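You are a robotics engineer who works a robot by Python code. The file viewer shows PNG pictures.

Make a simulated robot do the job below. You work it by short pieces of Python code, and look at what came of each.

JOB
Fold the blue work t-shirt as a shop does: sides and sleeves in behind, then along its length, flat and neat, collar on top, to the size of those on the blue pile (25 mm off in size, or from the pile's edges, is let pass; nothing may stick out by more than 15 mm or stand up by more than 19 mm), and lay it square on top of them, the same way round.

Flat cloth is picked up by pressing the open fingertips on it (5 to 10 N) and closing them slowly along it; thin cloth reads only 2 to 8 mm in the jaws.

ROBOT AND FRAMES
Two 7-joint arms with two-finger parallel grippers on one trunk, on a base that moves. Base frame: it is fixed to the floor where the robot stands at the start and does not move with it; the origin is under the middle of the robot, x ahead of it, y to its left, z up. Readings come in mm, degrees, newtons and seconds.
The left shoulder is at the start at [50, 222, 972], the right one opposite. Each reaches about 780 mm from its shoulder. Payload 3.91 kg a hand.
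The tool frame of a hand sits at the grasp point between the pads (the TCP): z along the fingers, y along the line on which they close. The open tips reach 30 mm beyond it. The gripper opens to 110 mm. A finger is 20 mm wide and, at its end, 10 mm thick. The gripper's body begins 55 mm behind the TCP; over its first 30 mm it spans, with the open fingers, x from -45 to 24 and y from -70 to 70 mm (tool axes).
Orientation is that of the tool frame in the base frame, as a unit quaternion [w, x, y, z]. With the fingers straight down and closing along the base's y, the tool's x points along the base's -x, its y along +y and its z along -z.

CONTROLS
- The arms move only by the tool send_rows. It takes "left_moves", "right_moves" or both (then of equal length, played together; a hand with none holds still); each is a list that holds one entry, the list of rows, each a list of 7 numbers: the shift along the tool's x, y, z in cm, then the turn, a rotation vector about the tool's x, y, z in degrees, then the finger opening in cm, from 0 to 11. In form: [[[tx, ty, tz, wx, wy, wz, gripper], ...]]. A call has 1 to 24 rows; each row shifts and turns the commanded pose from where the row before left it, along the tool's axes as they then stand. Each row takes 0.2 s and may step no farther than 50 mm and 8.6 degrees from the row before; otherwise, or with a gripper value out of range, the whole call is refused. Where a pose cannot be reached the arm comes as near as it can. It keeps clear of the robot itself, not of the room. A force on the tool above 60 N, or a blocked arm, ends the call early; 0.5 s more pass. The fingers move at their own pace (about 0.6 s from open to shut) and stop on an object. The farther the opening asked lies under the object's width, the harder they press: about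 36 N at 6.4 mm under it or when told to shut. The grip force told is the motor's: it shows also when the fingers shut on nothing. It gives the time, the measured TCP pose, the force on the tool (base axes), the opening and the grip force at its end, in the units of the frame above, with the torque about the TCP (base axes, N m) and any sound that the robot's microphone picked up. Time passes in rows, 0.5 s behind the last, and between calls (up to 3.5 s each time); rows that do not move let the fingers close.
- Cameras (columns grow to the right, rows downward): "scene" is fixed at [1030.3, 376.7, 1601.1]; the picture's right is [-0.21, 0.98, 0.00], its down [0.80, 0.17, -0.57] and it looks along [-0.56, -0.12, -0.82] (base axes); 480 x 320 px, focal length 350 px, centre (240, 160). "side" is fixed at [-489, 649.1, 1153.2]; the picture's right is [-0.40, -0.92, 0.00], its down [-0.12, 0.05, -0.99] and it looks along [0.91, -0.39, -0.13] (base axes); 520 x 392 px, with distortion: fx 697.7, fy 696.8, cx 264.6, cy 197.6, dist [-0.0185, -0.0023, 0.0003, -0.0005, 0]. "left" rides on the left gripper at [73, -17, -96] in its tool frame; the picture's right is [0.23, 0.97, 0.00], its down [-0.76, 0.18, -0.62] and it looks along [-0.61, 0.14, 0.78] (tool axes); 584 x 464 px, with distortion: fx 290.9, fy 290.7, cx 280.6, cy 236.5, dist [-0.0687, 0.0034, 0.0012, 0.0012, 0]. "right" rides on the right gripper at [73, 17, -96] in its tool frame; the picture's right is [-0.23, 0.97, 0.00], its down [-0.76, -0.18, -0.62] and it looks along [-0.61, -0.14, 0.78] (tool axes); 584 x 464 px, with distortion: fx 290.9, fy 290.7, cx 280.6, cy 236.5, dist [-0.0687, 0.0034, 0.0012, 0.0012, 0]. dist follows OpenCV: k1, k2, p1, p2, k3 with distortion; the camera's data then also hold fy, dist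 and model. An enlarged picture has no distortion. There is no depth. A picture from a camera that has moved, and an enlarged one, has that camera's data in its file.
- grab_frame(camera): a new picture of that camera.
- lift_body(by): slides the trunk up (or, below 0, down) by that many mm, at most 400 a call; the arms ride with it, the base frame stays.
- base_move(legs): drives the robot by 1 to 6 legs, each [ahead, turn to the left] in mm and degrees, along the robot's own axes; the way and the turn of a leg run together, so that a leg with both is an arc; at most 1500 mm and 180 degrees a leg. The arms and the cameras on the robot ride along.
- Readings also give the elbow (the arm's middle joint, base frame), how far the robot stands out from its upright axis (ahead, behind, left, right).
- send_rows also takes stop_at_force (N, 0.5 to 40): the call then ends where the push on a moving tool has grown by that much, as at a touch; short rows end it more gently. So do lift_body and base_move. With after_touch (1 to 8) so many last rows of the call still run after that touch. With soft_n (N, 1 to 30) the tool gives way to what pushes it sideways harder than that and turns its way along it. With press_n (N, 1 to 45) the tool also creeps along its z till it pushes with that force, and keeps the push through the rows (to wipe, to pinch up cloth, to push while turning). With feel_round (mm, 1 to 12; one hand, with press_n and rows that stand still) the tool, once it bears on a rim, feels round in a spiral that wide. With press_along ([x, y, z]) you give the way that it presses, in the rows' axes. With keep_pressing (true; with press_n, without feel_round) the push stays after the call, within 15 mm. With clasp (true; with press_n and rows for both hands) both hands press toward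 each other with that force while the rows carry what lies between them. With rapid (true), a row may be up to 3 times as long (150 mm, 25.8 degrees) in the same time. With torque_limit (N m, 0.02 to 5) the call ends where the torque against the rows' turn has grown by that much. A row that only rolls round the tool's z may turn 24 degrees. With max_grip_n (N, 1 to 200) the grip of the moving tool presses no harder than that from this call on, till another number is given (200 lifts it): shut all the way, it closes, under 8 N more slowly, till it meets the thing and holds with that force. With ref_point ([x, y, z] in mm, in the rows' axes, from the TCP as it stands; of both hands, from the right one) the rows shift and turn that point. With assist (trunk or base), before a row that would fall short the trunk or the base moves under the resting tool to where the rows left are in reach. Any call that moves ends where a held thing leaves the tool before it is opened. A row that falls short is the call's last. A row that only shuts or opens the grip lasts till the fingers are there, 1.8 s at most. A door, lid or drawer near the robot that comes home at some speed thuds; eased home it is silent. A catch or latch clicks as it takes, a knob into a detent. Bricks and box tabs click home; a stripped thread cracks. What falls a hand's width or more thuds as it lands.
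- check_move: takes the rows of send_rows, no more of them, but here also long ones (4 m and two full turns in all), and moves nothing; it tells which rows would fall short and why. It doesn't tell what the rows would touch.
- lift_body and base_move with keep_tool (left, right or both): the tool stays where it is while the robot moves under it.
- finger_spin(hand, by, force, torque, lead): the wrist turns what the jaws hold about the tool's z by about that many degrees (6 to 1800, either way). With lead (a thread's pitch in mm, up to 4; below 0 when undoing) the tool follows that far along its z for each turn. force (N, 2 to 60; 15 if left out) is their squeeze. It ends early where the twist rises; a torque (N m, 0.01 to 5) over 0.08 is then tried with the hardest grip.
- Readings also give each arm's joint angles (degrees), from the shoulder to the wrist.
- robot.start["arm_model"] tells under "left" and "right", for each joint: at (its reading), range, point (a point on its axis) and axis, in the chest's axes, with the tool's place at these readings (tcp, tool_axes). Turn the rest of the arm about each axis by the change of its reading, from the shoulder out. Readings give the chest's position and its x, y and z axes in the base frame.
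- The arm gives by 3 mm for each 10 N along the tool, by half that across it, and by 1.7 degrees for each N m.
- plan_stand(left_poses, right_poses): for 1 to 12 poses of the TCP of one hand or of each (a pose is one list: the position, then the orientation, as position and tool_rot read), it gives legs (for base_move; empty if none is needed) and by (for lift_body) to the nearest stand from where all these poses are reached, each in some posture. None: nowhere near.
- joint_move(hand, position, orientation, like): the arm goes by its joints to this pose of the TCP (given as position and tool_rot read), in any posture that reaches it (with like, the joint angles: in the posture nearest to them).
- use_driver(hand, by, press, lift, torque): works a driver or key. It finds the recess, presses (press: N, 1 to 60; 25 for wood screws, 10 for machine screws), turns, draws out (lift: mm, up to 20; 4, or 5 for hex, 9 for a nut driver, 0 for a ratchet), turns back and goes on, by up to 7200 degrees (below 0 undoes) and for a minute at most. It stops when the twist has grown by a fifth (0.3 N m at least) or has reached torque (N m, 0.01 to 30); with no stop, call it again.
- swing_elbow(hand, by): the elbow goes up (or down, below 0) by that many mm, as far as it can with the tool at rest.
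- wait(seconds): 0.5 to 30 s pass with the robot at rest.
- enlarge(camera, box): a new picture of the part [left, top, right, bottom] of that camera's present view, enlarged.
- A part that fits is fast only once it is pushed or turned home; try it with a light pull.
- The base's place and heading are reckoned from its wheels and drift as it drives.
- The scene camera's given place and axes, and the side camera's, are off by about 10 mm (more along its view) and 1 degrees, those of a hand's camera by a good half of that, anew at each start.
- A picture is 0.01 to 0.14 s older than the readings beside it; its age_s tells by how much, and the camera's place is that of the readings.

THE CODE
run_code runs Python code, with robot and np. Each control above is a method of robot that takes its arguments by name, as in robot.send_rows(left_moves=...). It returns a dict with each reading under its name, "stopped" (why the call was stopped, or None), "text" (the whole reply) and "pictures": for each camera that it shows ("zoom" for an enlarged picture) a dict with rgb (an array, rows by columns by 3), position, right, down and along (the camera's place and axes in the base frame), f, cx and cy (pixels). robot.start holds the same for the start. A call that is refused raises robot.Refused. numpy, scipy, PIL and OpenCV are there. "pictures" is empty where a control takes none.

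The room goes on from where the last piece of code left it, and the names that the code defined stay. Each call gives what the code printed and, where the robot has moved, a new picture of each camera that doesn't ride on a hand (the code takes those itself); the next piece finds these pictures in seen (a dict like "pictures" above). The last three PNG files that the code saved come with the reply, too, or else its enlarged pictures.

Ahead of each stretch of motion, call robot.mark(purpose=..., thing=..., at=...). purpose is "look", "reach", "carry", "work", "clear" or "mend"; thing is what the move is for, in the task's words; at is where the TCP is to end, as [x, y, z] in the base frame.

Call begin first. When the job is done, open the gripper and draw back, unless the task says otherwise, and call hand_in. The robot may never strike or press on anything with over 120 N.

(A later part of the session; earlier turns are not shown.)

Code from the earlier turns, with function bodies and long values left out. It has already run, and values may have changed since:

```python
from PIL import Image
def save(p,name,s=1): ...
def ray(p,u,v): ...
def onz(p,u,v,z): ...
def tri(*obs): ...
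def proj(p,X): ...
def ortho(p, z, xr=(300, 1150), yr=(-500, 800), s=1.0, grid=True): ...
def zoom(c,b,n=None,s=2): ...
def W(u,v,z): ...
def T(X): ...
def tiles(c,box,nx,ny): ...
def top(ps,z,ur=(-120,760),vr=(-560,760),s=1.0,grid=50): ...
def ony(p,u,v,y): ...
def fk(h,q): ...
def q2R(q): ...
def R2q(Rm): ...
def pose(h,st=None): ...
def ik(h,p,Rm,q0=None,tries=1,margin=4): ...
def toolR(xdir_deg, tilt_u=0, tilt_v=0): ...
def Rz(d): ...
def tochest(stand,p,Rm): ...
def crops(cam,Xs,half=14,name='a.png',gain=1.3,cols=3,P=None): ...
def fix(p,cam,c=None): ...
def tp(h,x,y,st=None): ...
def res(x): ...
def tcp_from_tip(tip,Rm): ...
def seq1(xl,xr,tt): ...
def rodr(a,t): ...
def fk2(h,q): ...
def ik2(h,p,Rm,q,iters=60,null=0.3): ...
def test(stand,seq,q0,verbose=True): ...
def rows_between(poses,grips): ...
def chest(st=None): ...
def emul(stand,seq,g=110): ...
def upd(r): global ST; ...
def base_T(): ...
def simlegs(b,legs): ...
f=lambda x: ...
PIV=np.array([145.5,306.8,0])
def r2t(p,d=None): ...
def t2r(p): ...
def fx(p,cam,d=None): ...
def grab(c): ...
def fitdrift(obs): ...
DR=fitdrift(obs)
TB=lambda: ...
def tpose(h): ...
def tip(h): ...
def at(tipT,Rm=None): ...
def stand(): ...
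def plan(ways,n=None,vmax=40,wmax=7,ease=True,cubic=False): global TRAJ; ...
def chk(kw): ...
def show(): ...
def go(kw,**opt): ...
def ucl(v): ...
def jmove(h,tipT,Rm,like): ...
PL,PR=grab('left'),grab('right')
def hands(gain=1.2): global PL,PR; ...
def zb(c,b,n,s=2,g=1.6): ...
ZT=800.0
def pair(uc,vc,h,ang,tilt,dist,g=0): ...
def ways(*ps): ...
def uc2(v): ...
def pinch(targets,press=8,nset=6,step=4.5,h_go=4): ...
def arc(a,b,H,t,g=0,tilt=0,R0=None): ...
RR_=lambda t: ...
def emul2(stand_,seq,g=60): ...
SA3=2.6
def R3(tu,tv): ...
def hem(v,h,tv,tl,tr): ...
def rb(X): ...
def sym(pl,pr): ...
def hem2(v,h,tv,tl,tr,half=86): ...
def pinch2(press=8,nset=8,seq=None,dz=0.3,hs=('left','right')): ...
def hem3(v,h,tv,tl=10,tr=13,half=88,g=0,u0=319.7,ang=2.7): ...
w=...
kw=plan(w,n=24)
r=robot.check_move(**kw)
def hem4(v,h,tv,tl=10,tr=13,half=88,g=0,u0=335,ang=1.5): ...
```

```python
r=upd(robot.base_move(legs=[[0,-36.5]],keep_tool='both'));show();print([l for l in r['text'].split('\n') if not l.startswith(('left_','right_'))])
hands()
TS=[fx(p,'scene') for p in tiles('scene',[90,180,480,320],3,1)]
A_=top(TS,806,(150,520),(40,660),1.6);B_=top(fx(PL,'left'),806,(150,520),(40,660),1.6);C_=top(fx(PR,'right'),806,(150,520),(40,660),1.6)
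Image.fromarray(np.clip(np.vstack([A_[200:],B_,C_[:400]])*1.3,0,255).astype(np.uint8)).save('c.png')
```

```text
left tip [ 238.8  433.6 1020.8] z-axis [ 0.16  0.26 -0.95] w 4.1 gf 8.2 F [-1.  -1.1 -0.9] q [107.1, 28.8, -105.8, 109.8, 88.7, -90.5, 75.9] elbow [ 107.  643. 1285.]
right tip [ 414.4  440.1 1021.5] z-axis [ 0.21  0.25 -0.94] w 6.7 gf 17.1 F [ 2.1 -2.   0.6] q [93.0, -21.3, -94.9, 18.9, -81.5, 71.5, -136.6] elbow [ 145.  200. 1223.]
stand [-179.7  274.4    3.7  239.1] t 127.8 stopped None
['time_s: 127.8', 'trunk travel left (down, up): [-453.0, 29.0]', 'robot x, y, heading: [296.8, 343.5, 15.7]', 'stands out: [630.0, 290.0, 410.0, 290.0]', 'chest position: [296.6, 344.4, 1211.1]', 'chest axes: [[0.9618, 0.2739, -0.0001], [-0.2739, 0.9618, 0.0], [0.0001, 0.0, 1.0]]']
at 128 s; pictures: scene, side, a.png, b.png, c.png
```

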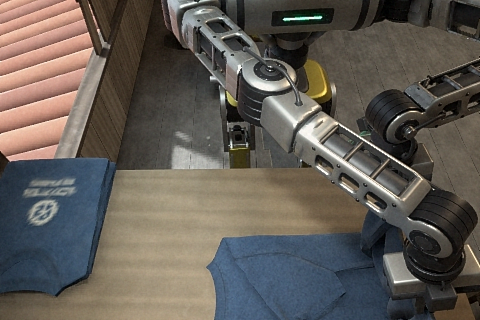

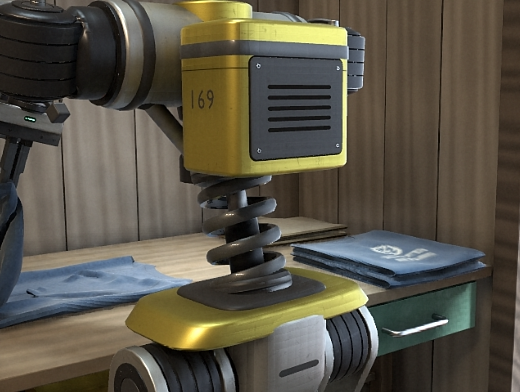

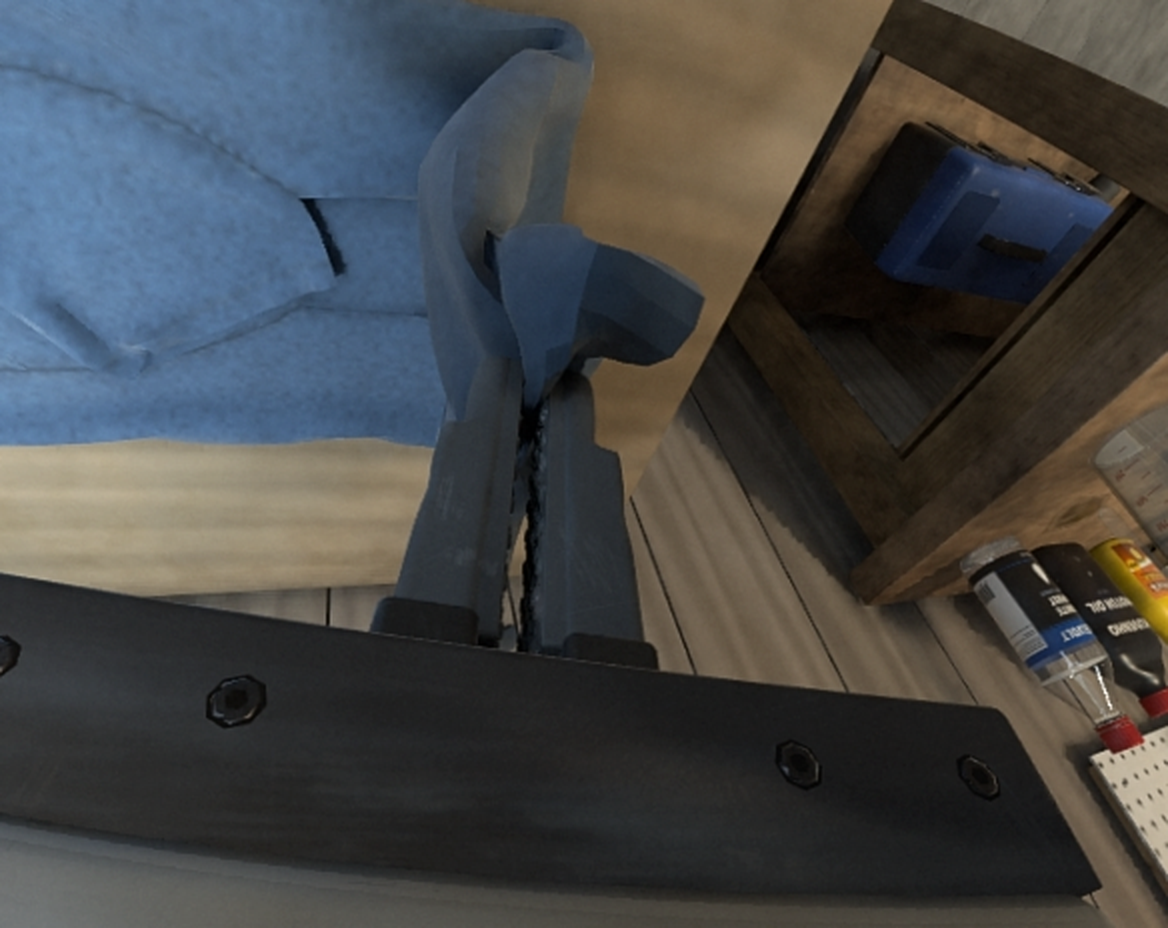

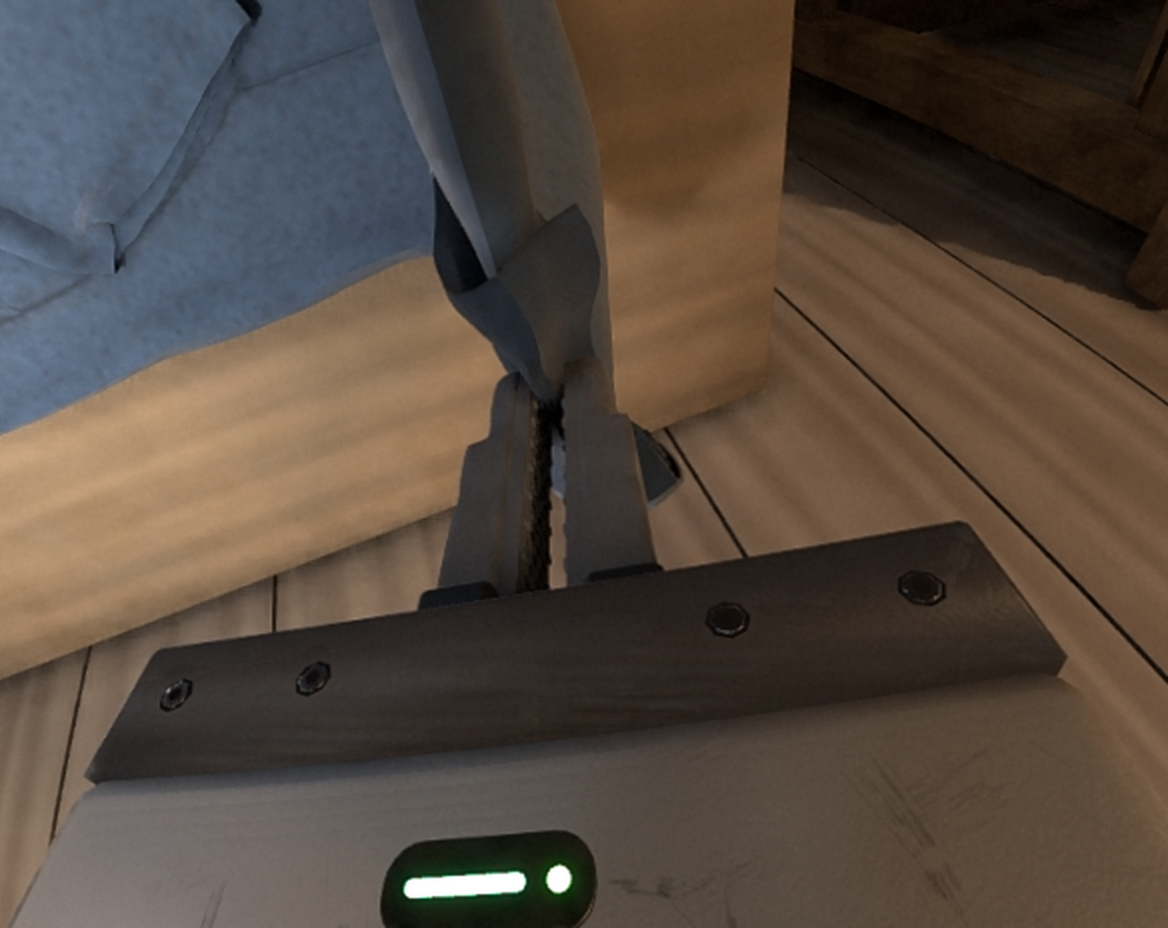

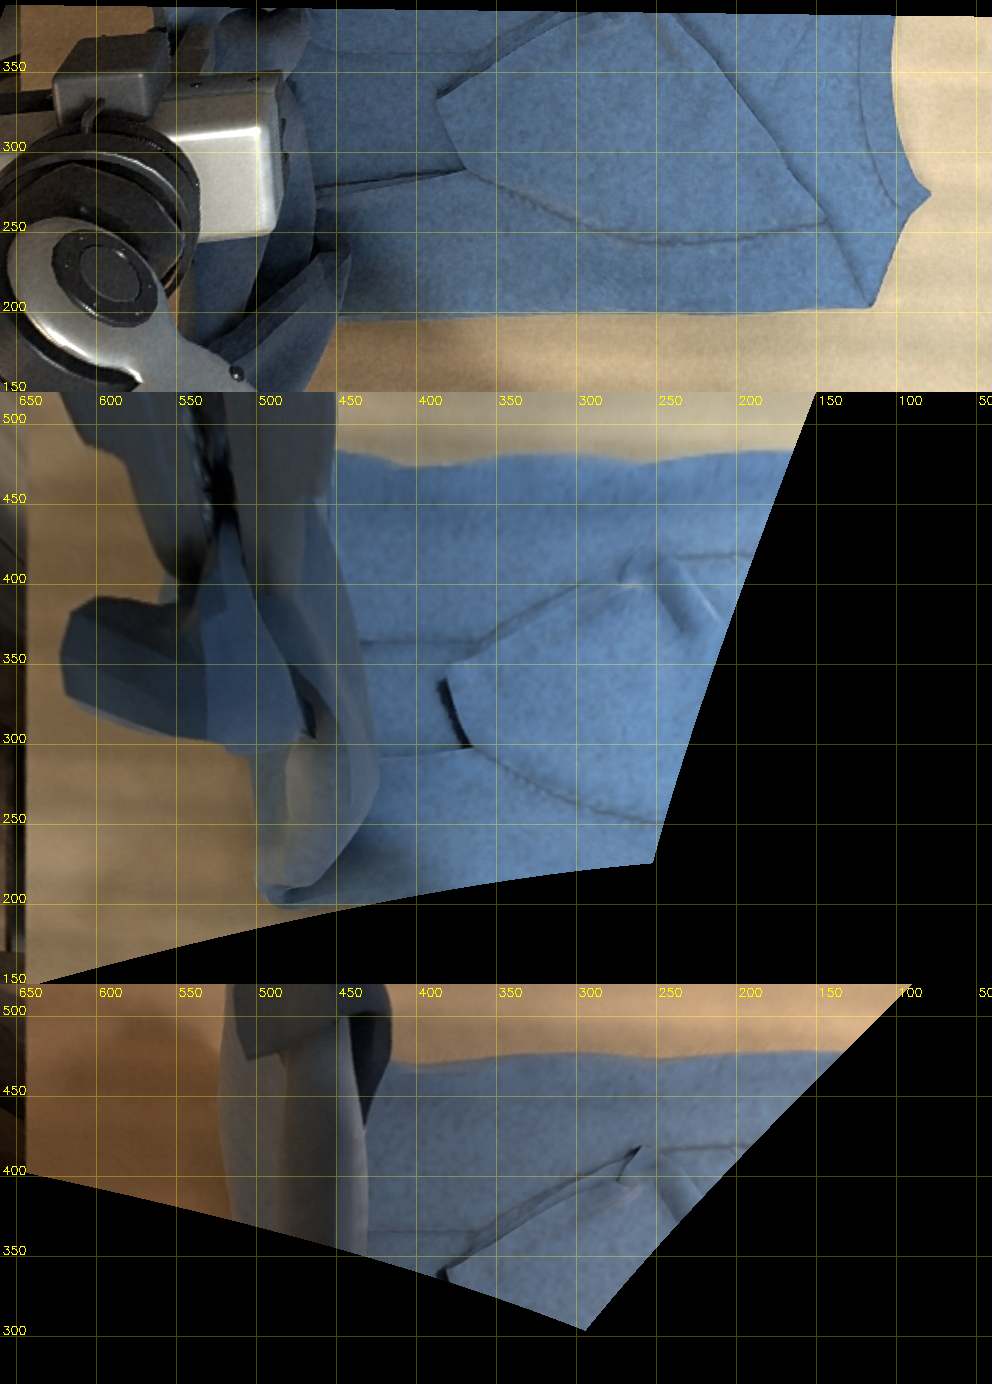

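```python
def adj_turn(dth):
    global DR,PIV
    c,_=chest();cb=np.array([c[0],c[1],0.]);ct=r2t(cb);PIV=cb;DR=np.array([ct[0]-cb[0],ct[1]-cb[1],DR[2]+dth])
adj_turn(0.3);print(tip('left'),tip('right'))
def hem4(v,h,tv,tl=10,tr=13,half=88,g=0,u0=333.5,ang=1.0):
    u=u0-(v-187)*0.028;d=np.array([np.cos(np.radians(ang)),np.sin(np.radians(ang)),0]);c=np.array([u,v,ZT+h])
    f=lambda t:Rz(ang-SA3)@R3(t,tv)
    return {'left':(c-half*d,f(tl),g),'right':(c+half*d,f(tr),g)}
w=ways(hem4(345,228,17,ang=2),hem4(260,168,18,ang=1.5),hem4(206,92,15),hem4(188,34,12))
kw=plan(w,vmax=22,cubic=True)
r=robot.check_move(**kw);print(r['text'])
if 'every row is in reach' in r['text']:
    go(kw);hands()
    TS=[fx(p,'scene') for p in tiles('scene',[170,190,430,320],2,1)]
    Image.fromarray(np.clip(top(TS,815,(120,400),(20,520),2.6)*1.3,0,255).astype(np.uint8)).save('c.png')
```

```text
[ 237.92708061  435.7771631  1020.82826579] [ 413.51587363  443.21972435 1021.48463697]
left rows 19 max step 21 mm 1.0 deg
right rows 19 max step 21 mm 1.0 deg
every row is in reach
TEXT ["left joints allow a turn about the tool's z of: [250.0, -90.0]", "right joints allow a turn about the tool's z of: [310.0, -30.0]"]
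left tip [245.3 186.7 833.9] z-axis [ 0.17  0.21 -0.96] w 4.1 gf 7.7 F [-0.9 -2.2  2. ] q [78.1, -20.1, -111.9, 58.5, 77.1, -79.0, 80.0] elbow [ 128.  398. 1149.]
right tip [421.  190.1 833.8] z-axis [ 0.22  0.2  -0.95] w 6.5 gf 17.7 F [ 0.4 -0.2  0.6] q [78.2, 23.6, -104.2, 61.9, -91.3, 50.8, -135.6] elbow [ 165.  -26. 1150.]
stand [-179.7  274.5    4.   240.5] t 132.2 stopped None
at 132 s; pictures: scene, side, a.png, b.png, c.png
```

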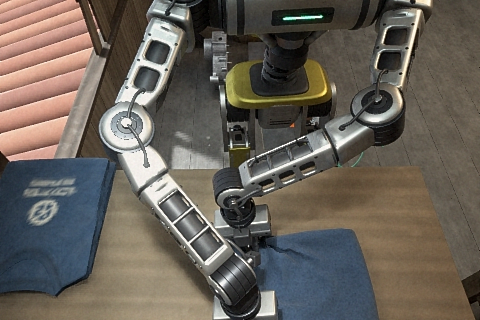

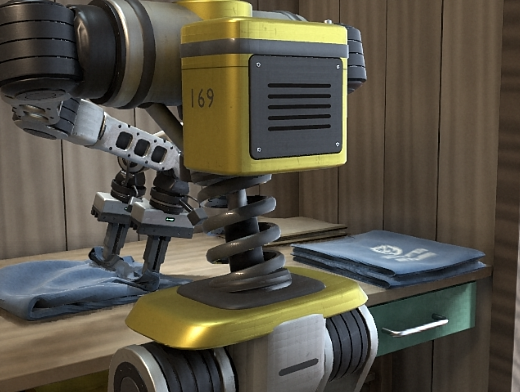

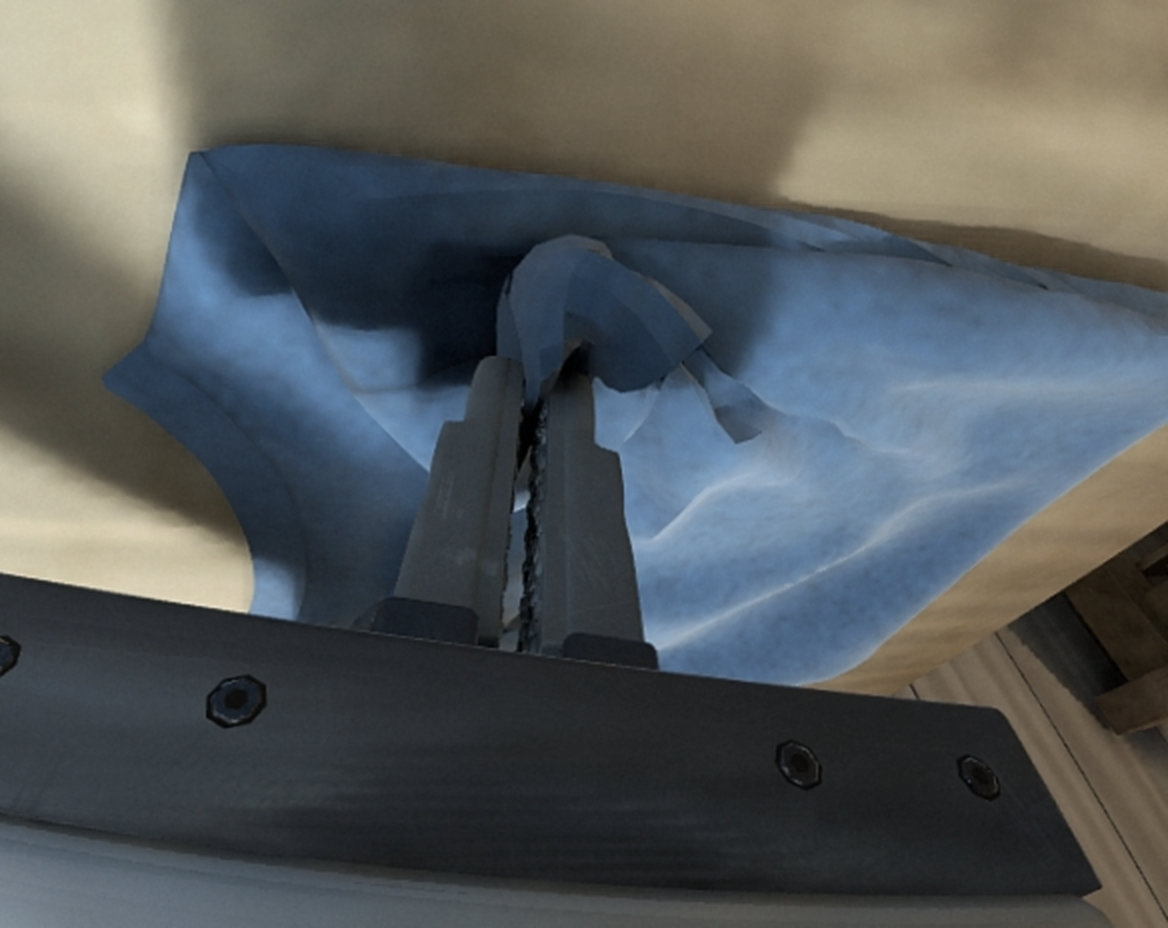

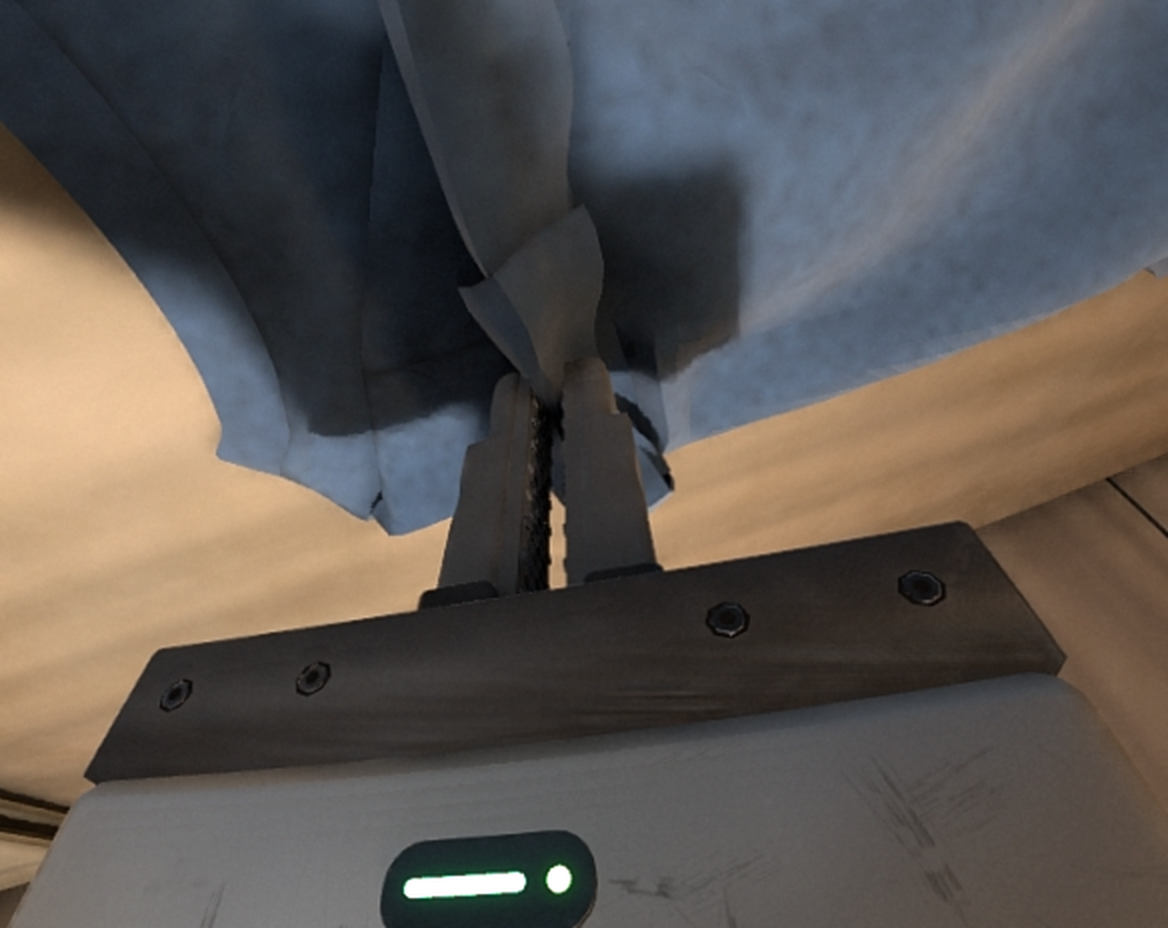

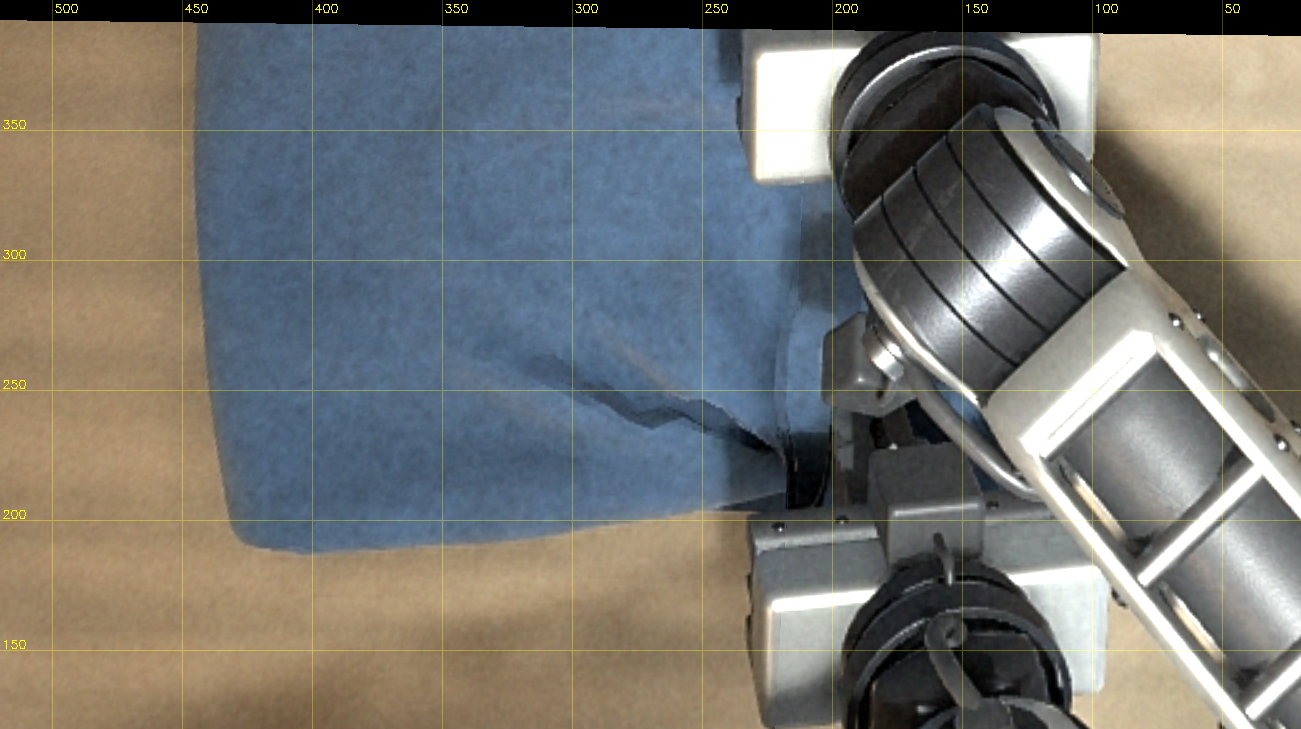

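```python
ZP=zb('side',[0,230,170,330],'a.png',2.6,1.5)
Image.fromarray(np.clip(np.hstack([top(fx(PL,'left'),808,(160,520),(40,380),2),top(fx(PR,'right'),808,(160,520),(40,380),2)])*1.5,0,255).astype(np.uint8)).save('b.png')
zb('left',[200,70,480,330],'c.png',2,1.7);
```

```text
at 132 s; pictures: a.png, b.png, c.png
```

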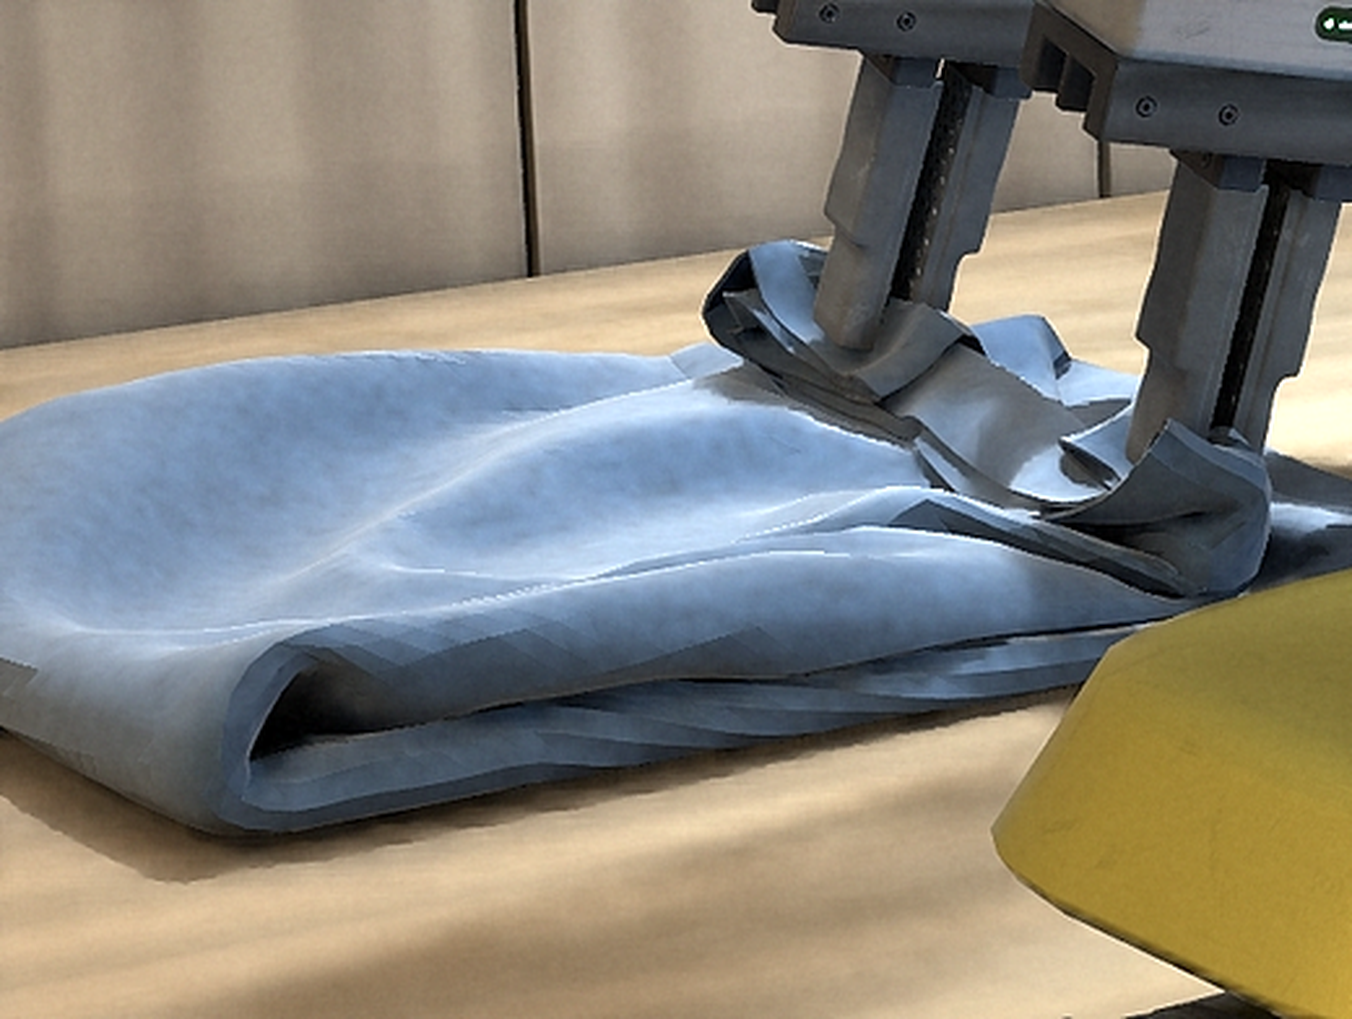

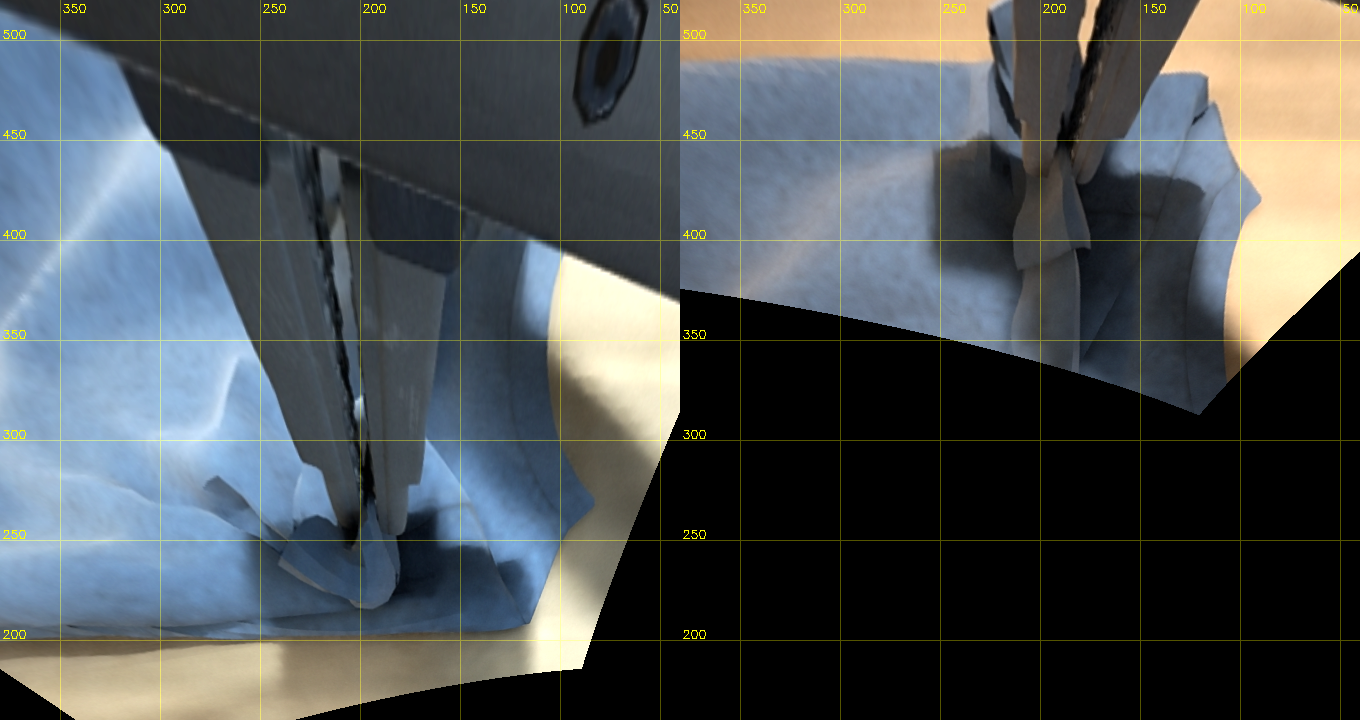

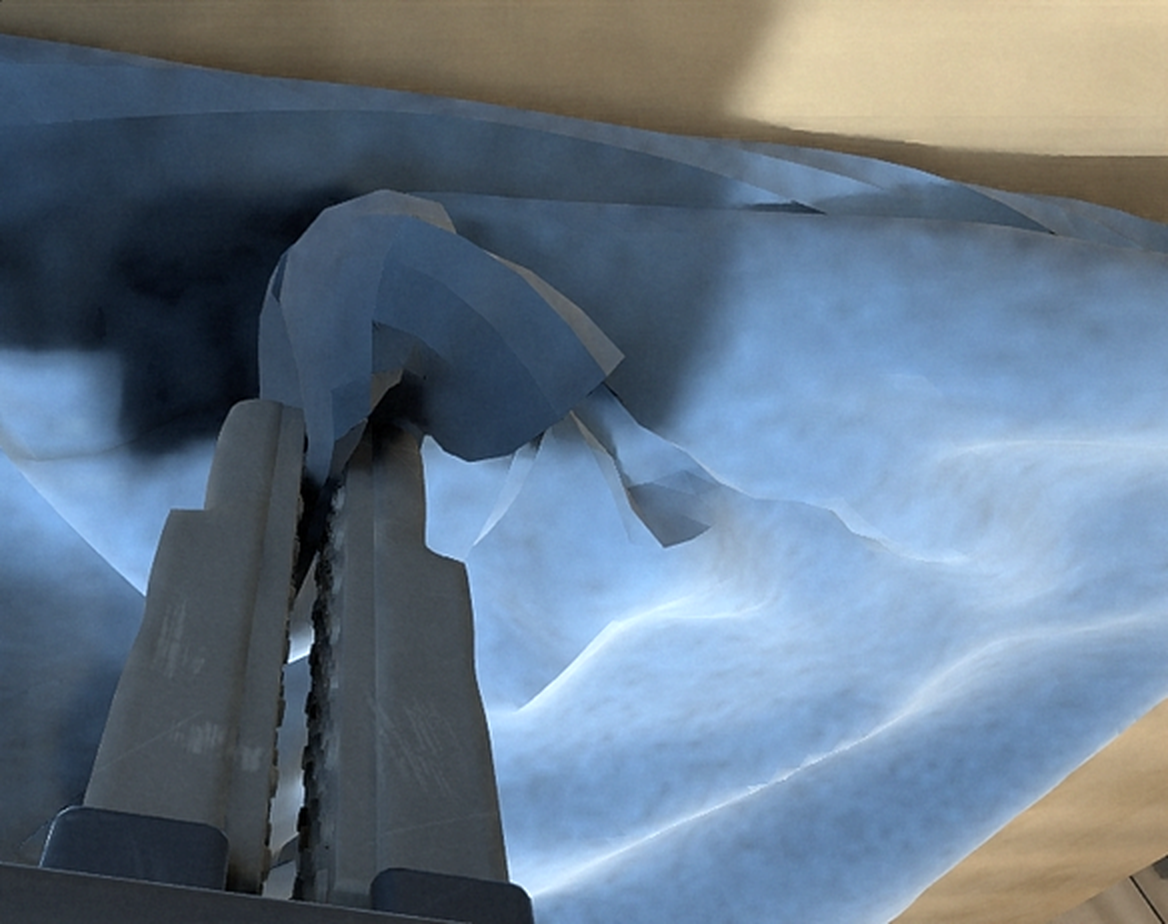

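```python
robot.mark(purpose='work',thing='blue work t-shirt: let the hem go and smooth it flat',at=at((245,95,ZT+26)))
H=lambda v,h,tv,g:hem4(v,h,tv,g=g)
kw=plan(ways(H(180,36,8,0)),n=2,ease=False)
kw0=kw
w=ways(H(180,37,8,0),H(186,46,3,36),H(196,42,0,72),H(196,30,0,72),H(165,27,0,58),H(130,25,0,40),H(98,25,0,24),H(92,45,0,30),H(112,85,0,50))
kw=plan(w,n=24,ease=False)
print([round(r[6],1) for r in kw['left_moves'][0]])
r=robot.check_move(**kw);print(r['text'])
```

```text
left rows 2 max step 3 mm 2.0 deg
right rows 2 max step 4 mm 2.0 deg
left rows 24 max step 13 mm 1.8 deg
right rows 24 max step 13 mm 1.8 deg
[0.0, 0.0, 1.0, 2.2, 3.5, 5.6, 7.2, 7.2, 6.7, 6.2, 5.8, 5.3, 4.7, 4.2, 3.7, 3.2, 2.7, 2.5, 2.8, 3.2, 3.6, 4.1, 4.5, 5.0]
left hand would fall short: row 16, 17, 18, 19 (row 16: joint 2 at its end (1 is at the shoulder); short by 9.0 mm and 0.0 degrees; another posture of the arm reaches the last pose; with assist the robot looks for a place from which the rows are in reach)
at 132 s; pictures: scene, side
```

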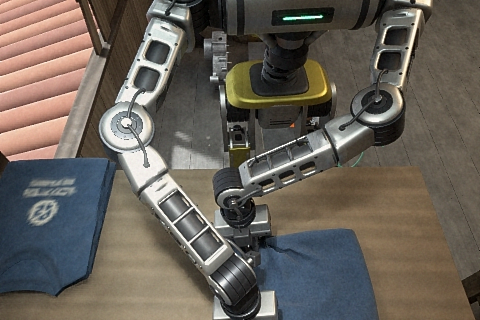

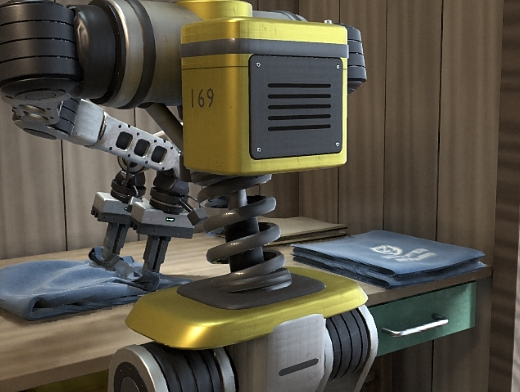

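```python
w=ways(H(180,37,8,0),H(184,45,3,30),H(196,46,0,72))
kw=plan(w,n=6,ease=False)
for k in kw:
    for r_,g in zip(kw[k][0],(0,0,1.6,3.4,5.4,7.2)): r_[6]=g
r=robot.check_move(**kw);print(r['text'])
if 'every row is in reach' in r['text']:
    go(kw);hands(1.5);ZP=zb('side',[0,230,170,330],'c.png',2.6,1.5)
```

```text
left rows 6 max step 10 mm 2.0 deg
right rows 6 max step 10 mm 2.0 deg
every row is in reach
TEXT ["left joints allow a turn about the tool's z of: [260.0, -90.0]", "right joints allow a turn about the tool's z of: [300.0, -40.0]"]
left tip [245.9 194.  845.8] z-axis [ 0.18  0.01 -0.98] w 72.0 gf 0.1 F [-0.4 -0.9 -0.9] q [80.0, -8.2, -108.1, 74.4, 73.8, -70.5, 85.7] elbow [ 145.  459. 1156.]
right tip [421.7 196.8 846.4] z-axis [ 0.23  0.01 -0.97] w 72.5 gf 0.1 F [ 1.3 -1.1  0.6] q [82.3, 16.5, -109.1, 60.0, -97.0, 59.1, -128.0] elbow [ 177.   10. 1167.]
stand [-179.8  274.3    4.   240.5] t 133.9 stopped None
at 134 s; pictures: scene, side, a.png, b.png, c.png
```

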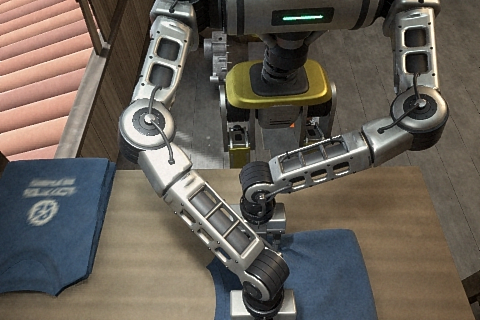

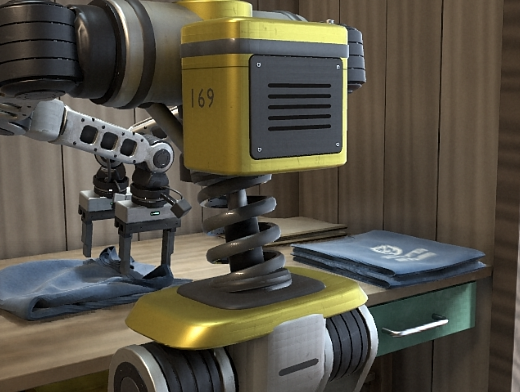

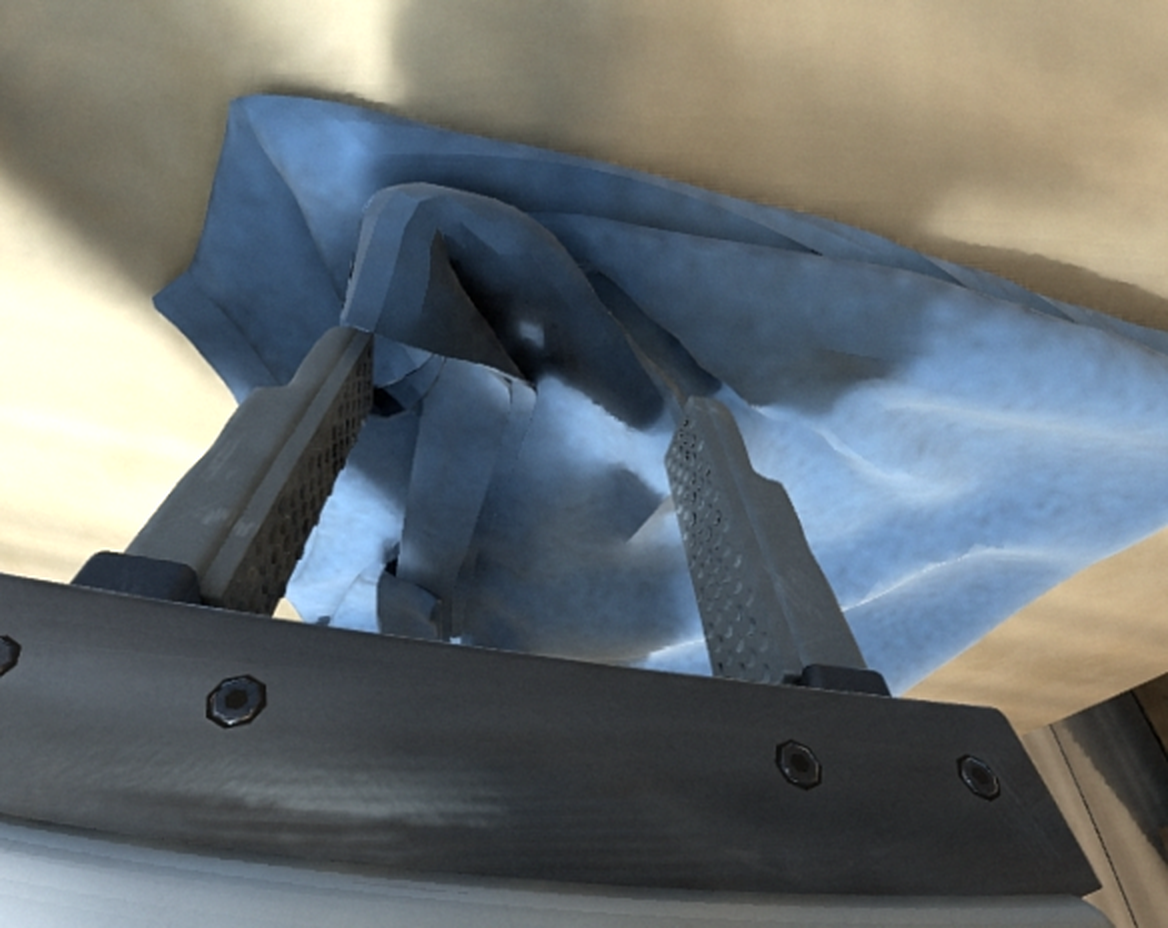

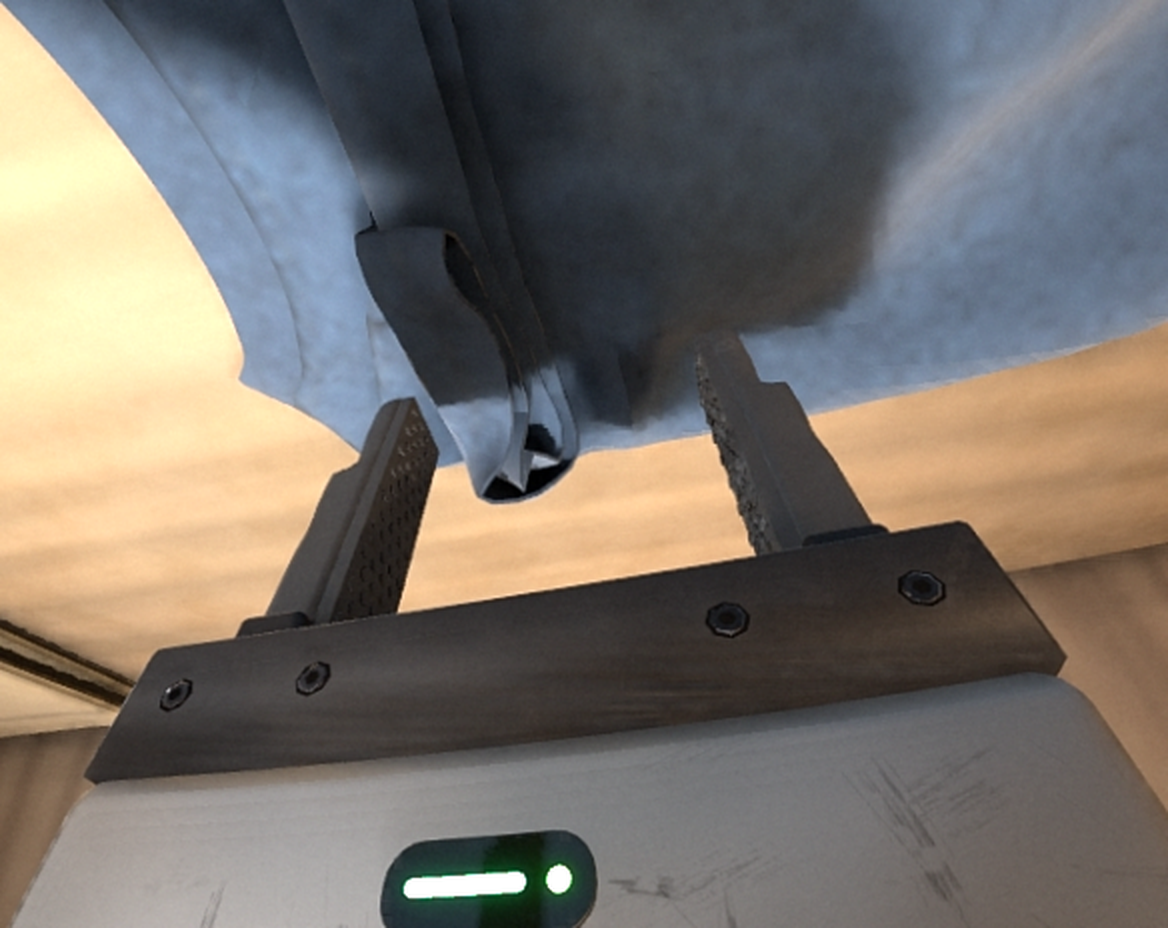

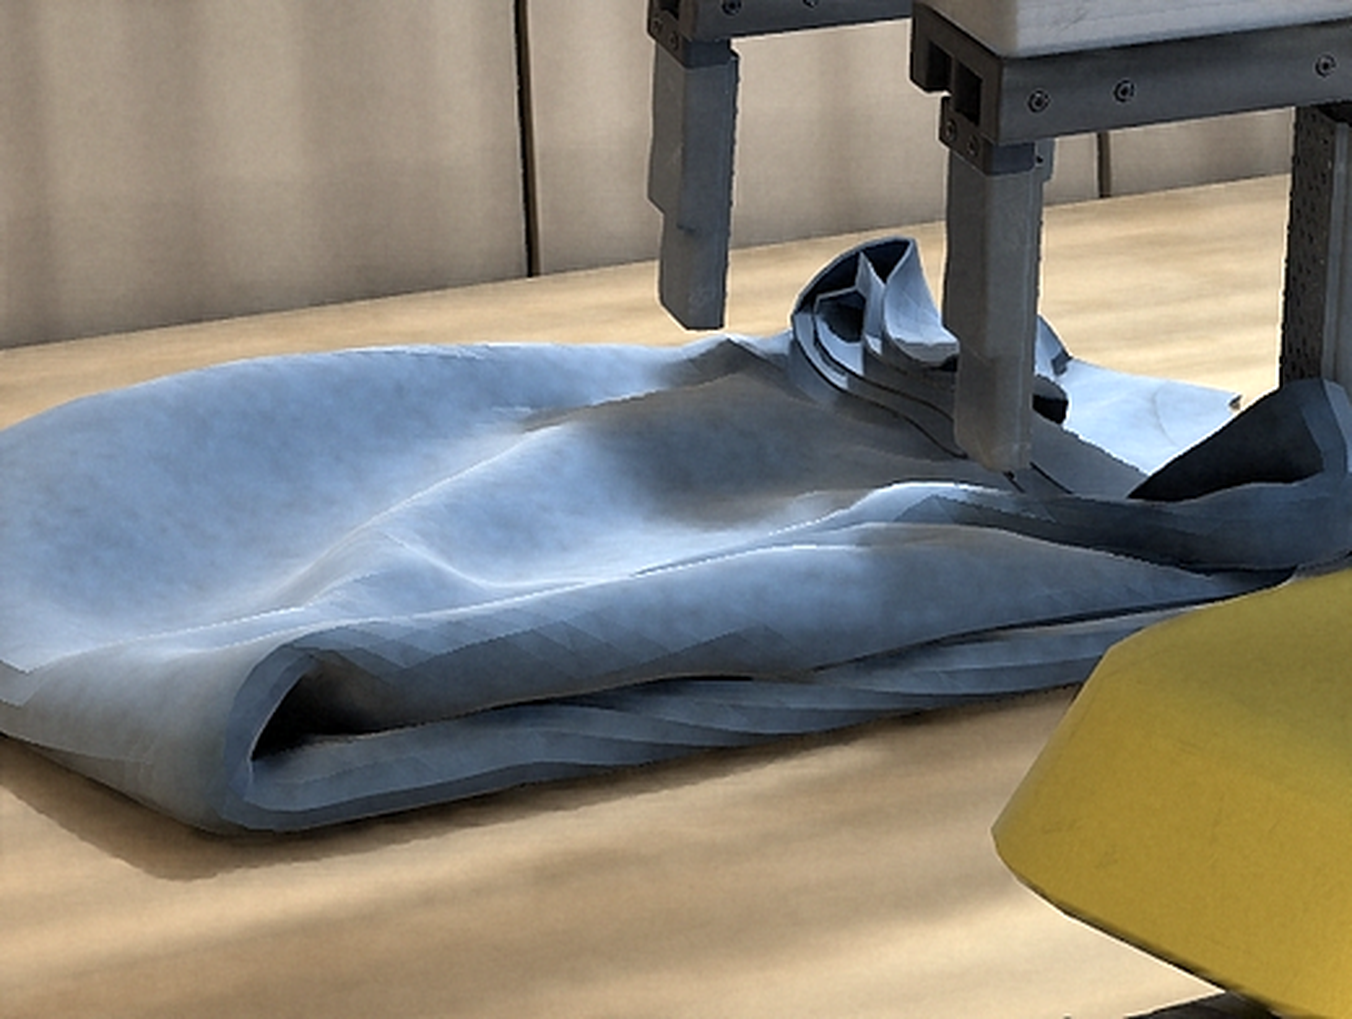

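```python
b=fx(ZP,'side');aR=fx(PR,'right');aL=fx(PL,'left')
for n,a,p,q in(('far corner top',aR,(485,497),(908,240)),('far corner back',aR,(577,450),(793,320)),('far hump',aR,(630,420),(727,340)),('near hump',aL,(735,405),(920,487)),('near corner inner',aL,(438,232),(1300,400)),('near edge',aL,(535,385),(1130,497)),('far neck',aR,(242,382),(1240,398))):
    X,e=tri((a,p[0]/2,p[1]/2),(b,q[0]/2.6,q[1]/2.6));print(n,T(X).round(1),e)
Image.fromarray(np.clip(np.hstack([top(aL,830,(160,520),(40,380),2),top(aR,830,(160,520),(40,380),2)])*1.5,0,255).astype(np.uint8)).save('b.png')
```

```text
far corner top [451.3 166.7 851. ] [0.4, 0.4]
far corner back [460.6 195.4 831.6] [0.1, 0.1]
far hump [454.1 215.1 829.7] [1.2, 1.2]
near hump [245.2 249.4 837.4] [4.4, 4.4]
near corner inner [206.1 173.1 856.6] [3.2, 3.2]
near edge [256.8 195.9 827. ] [0.1, 0.1]
far neck [427.9  82.8 799.8] [0.6, 0.6]
at 134 s; pictures: b.png
```

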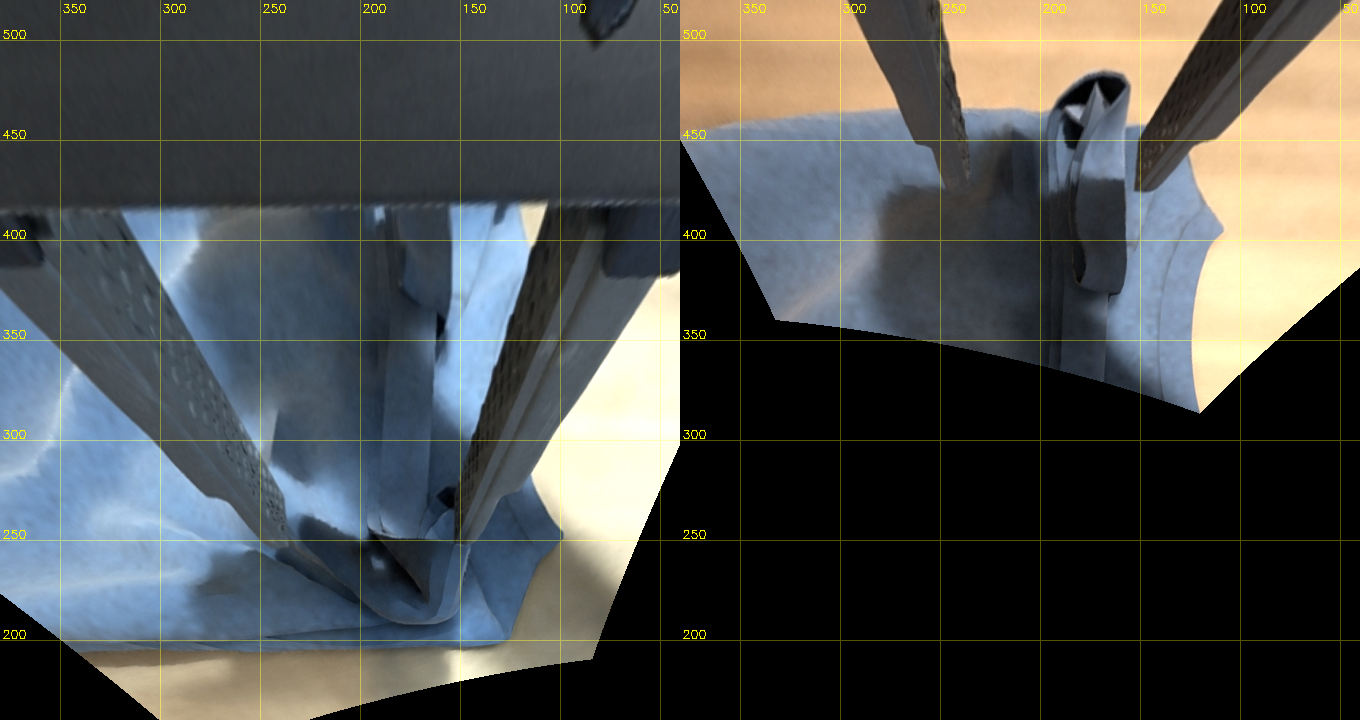

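```python
zb('left',[160,80,380,270],'a.png',2,2.4);zb('side',[105,250,175,305],'b.png',2.4,1.9);zb('scene',[230,210,320,290],'c.png',2.5,2)
```

```text
at 134 s; pictures: a.png, b.png, c.png
```

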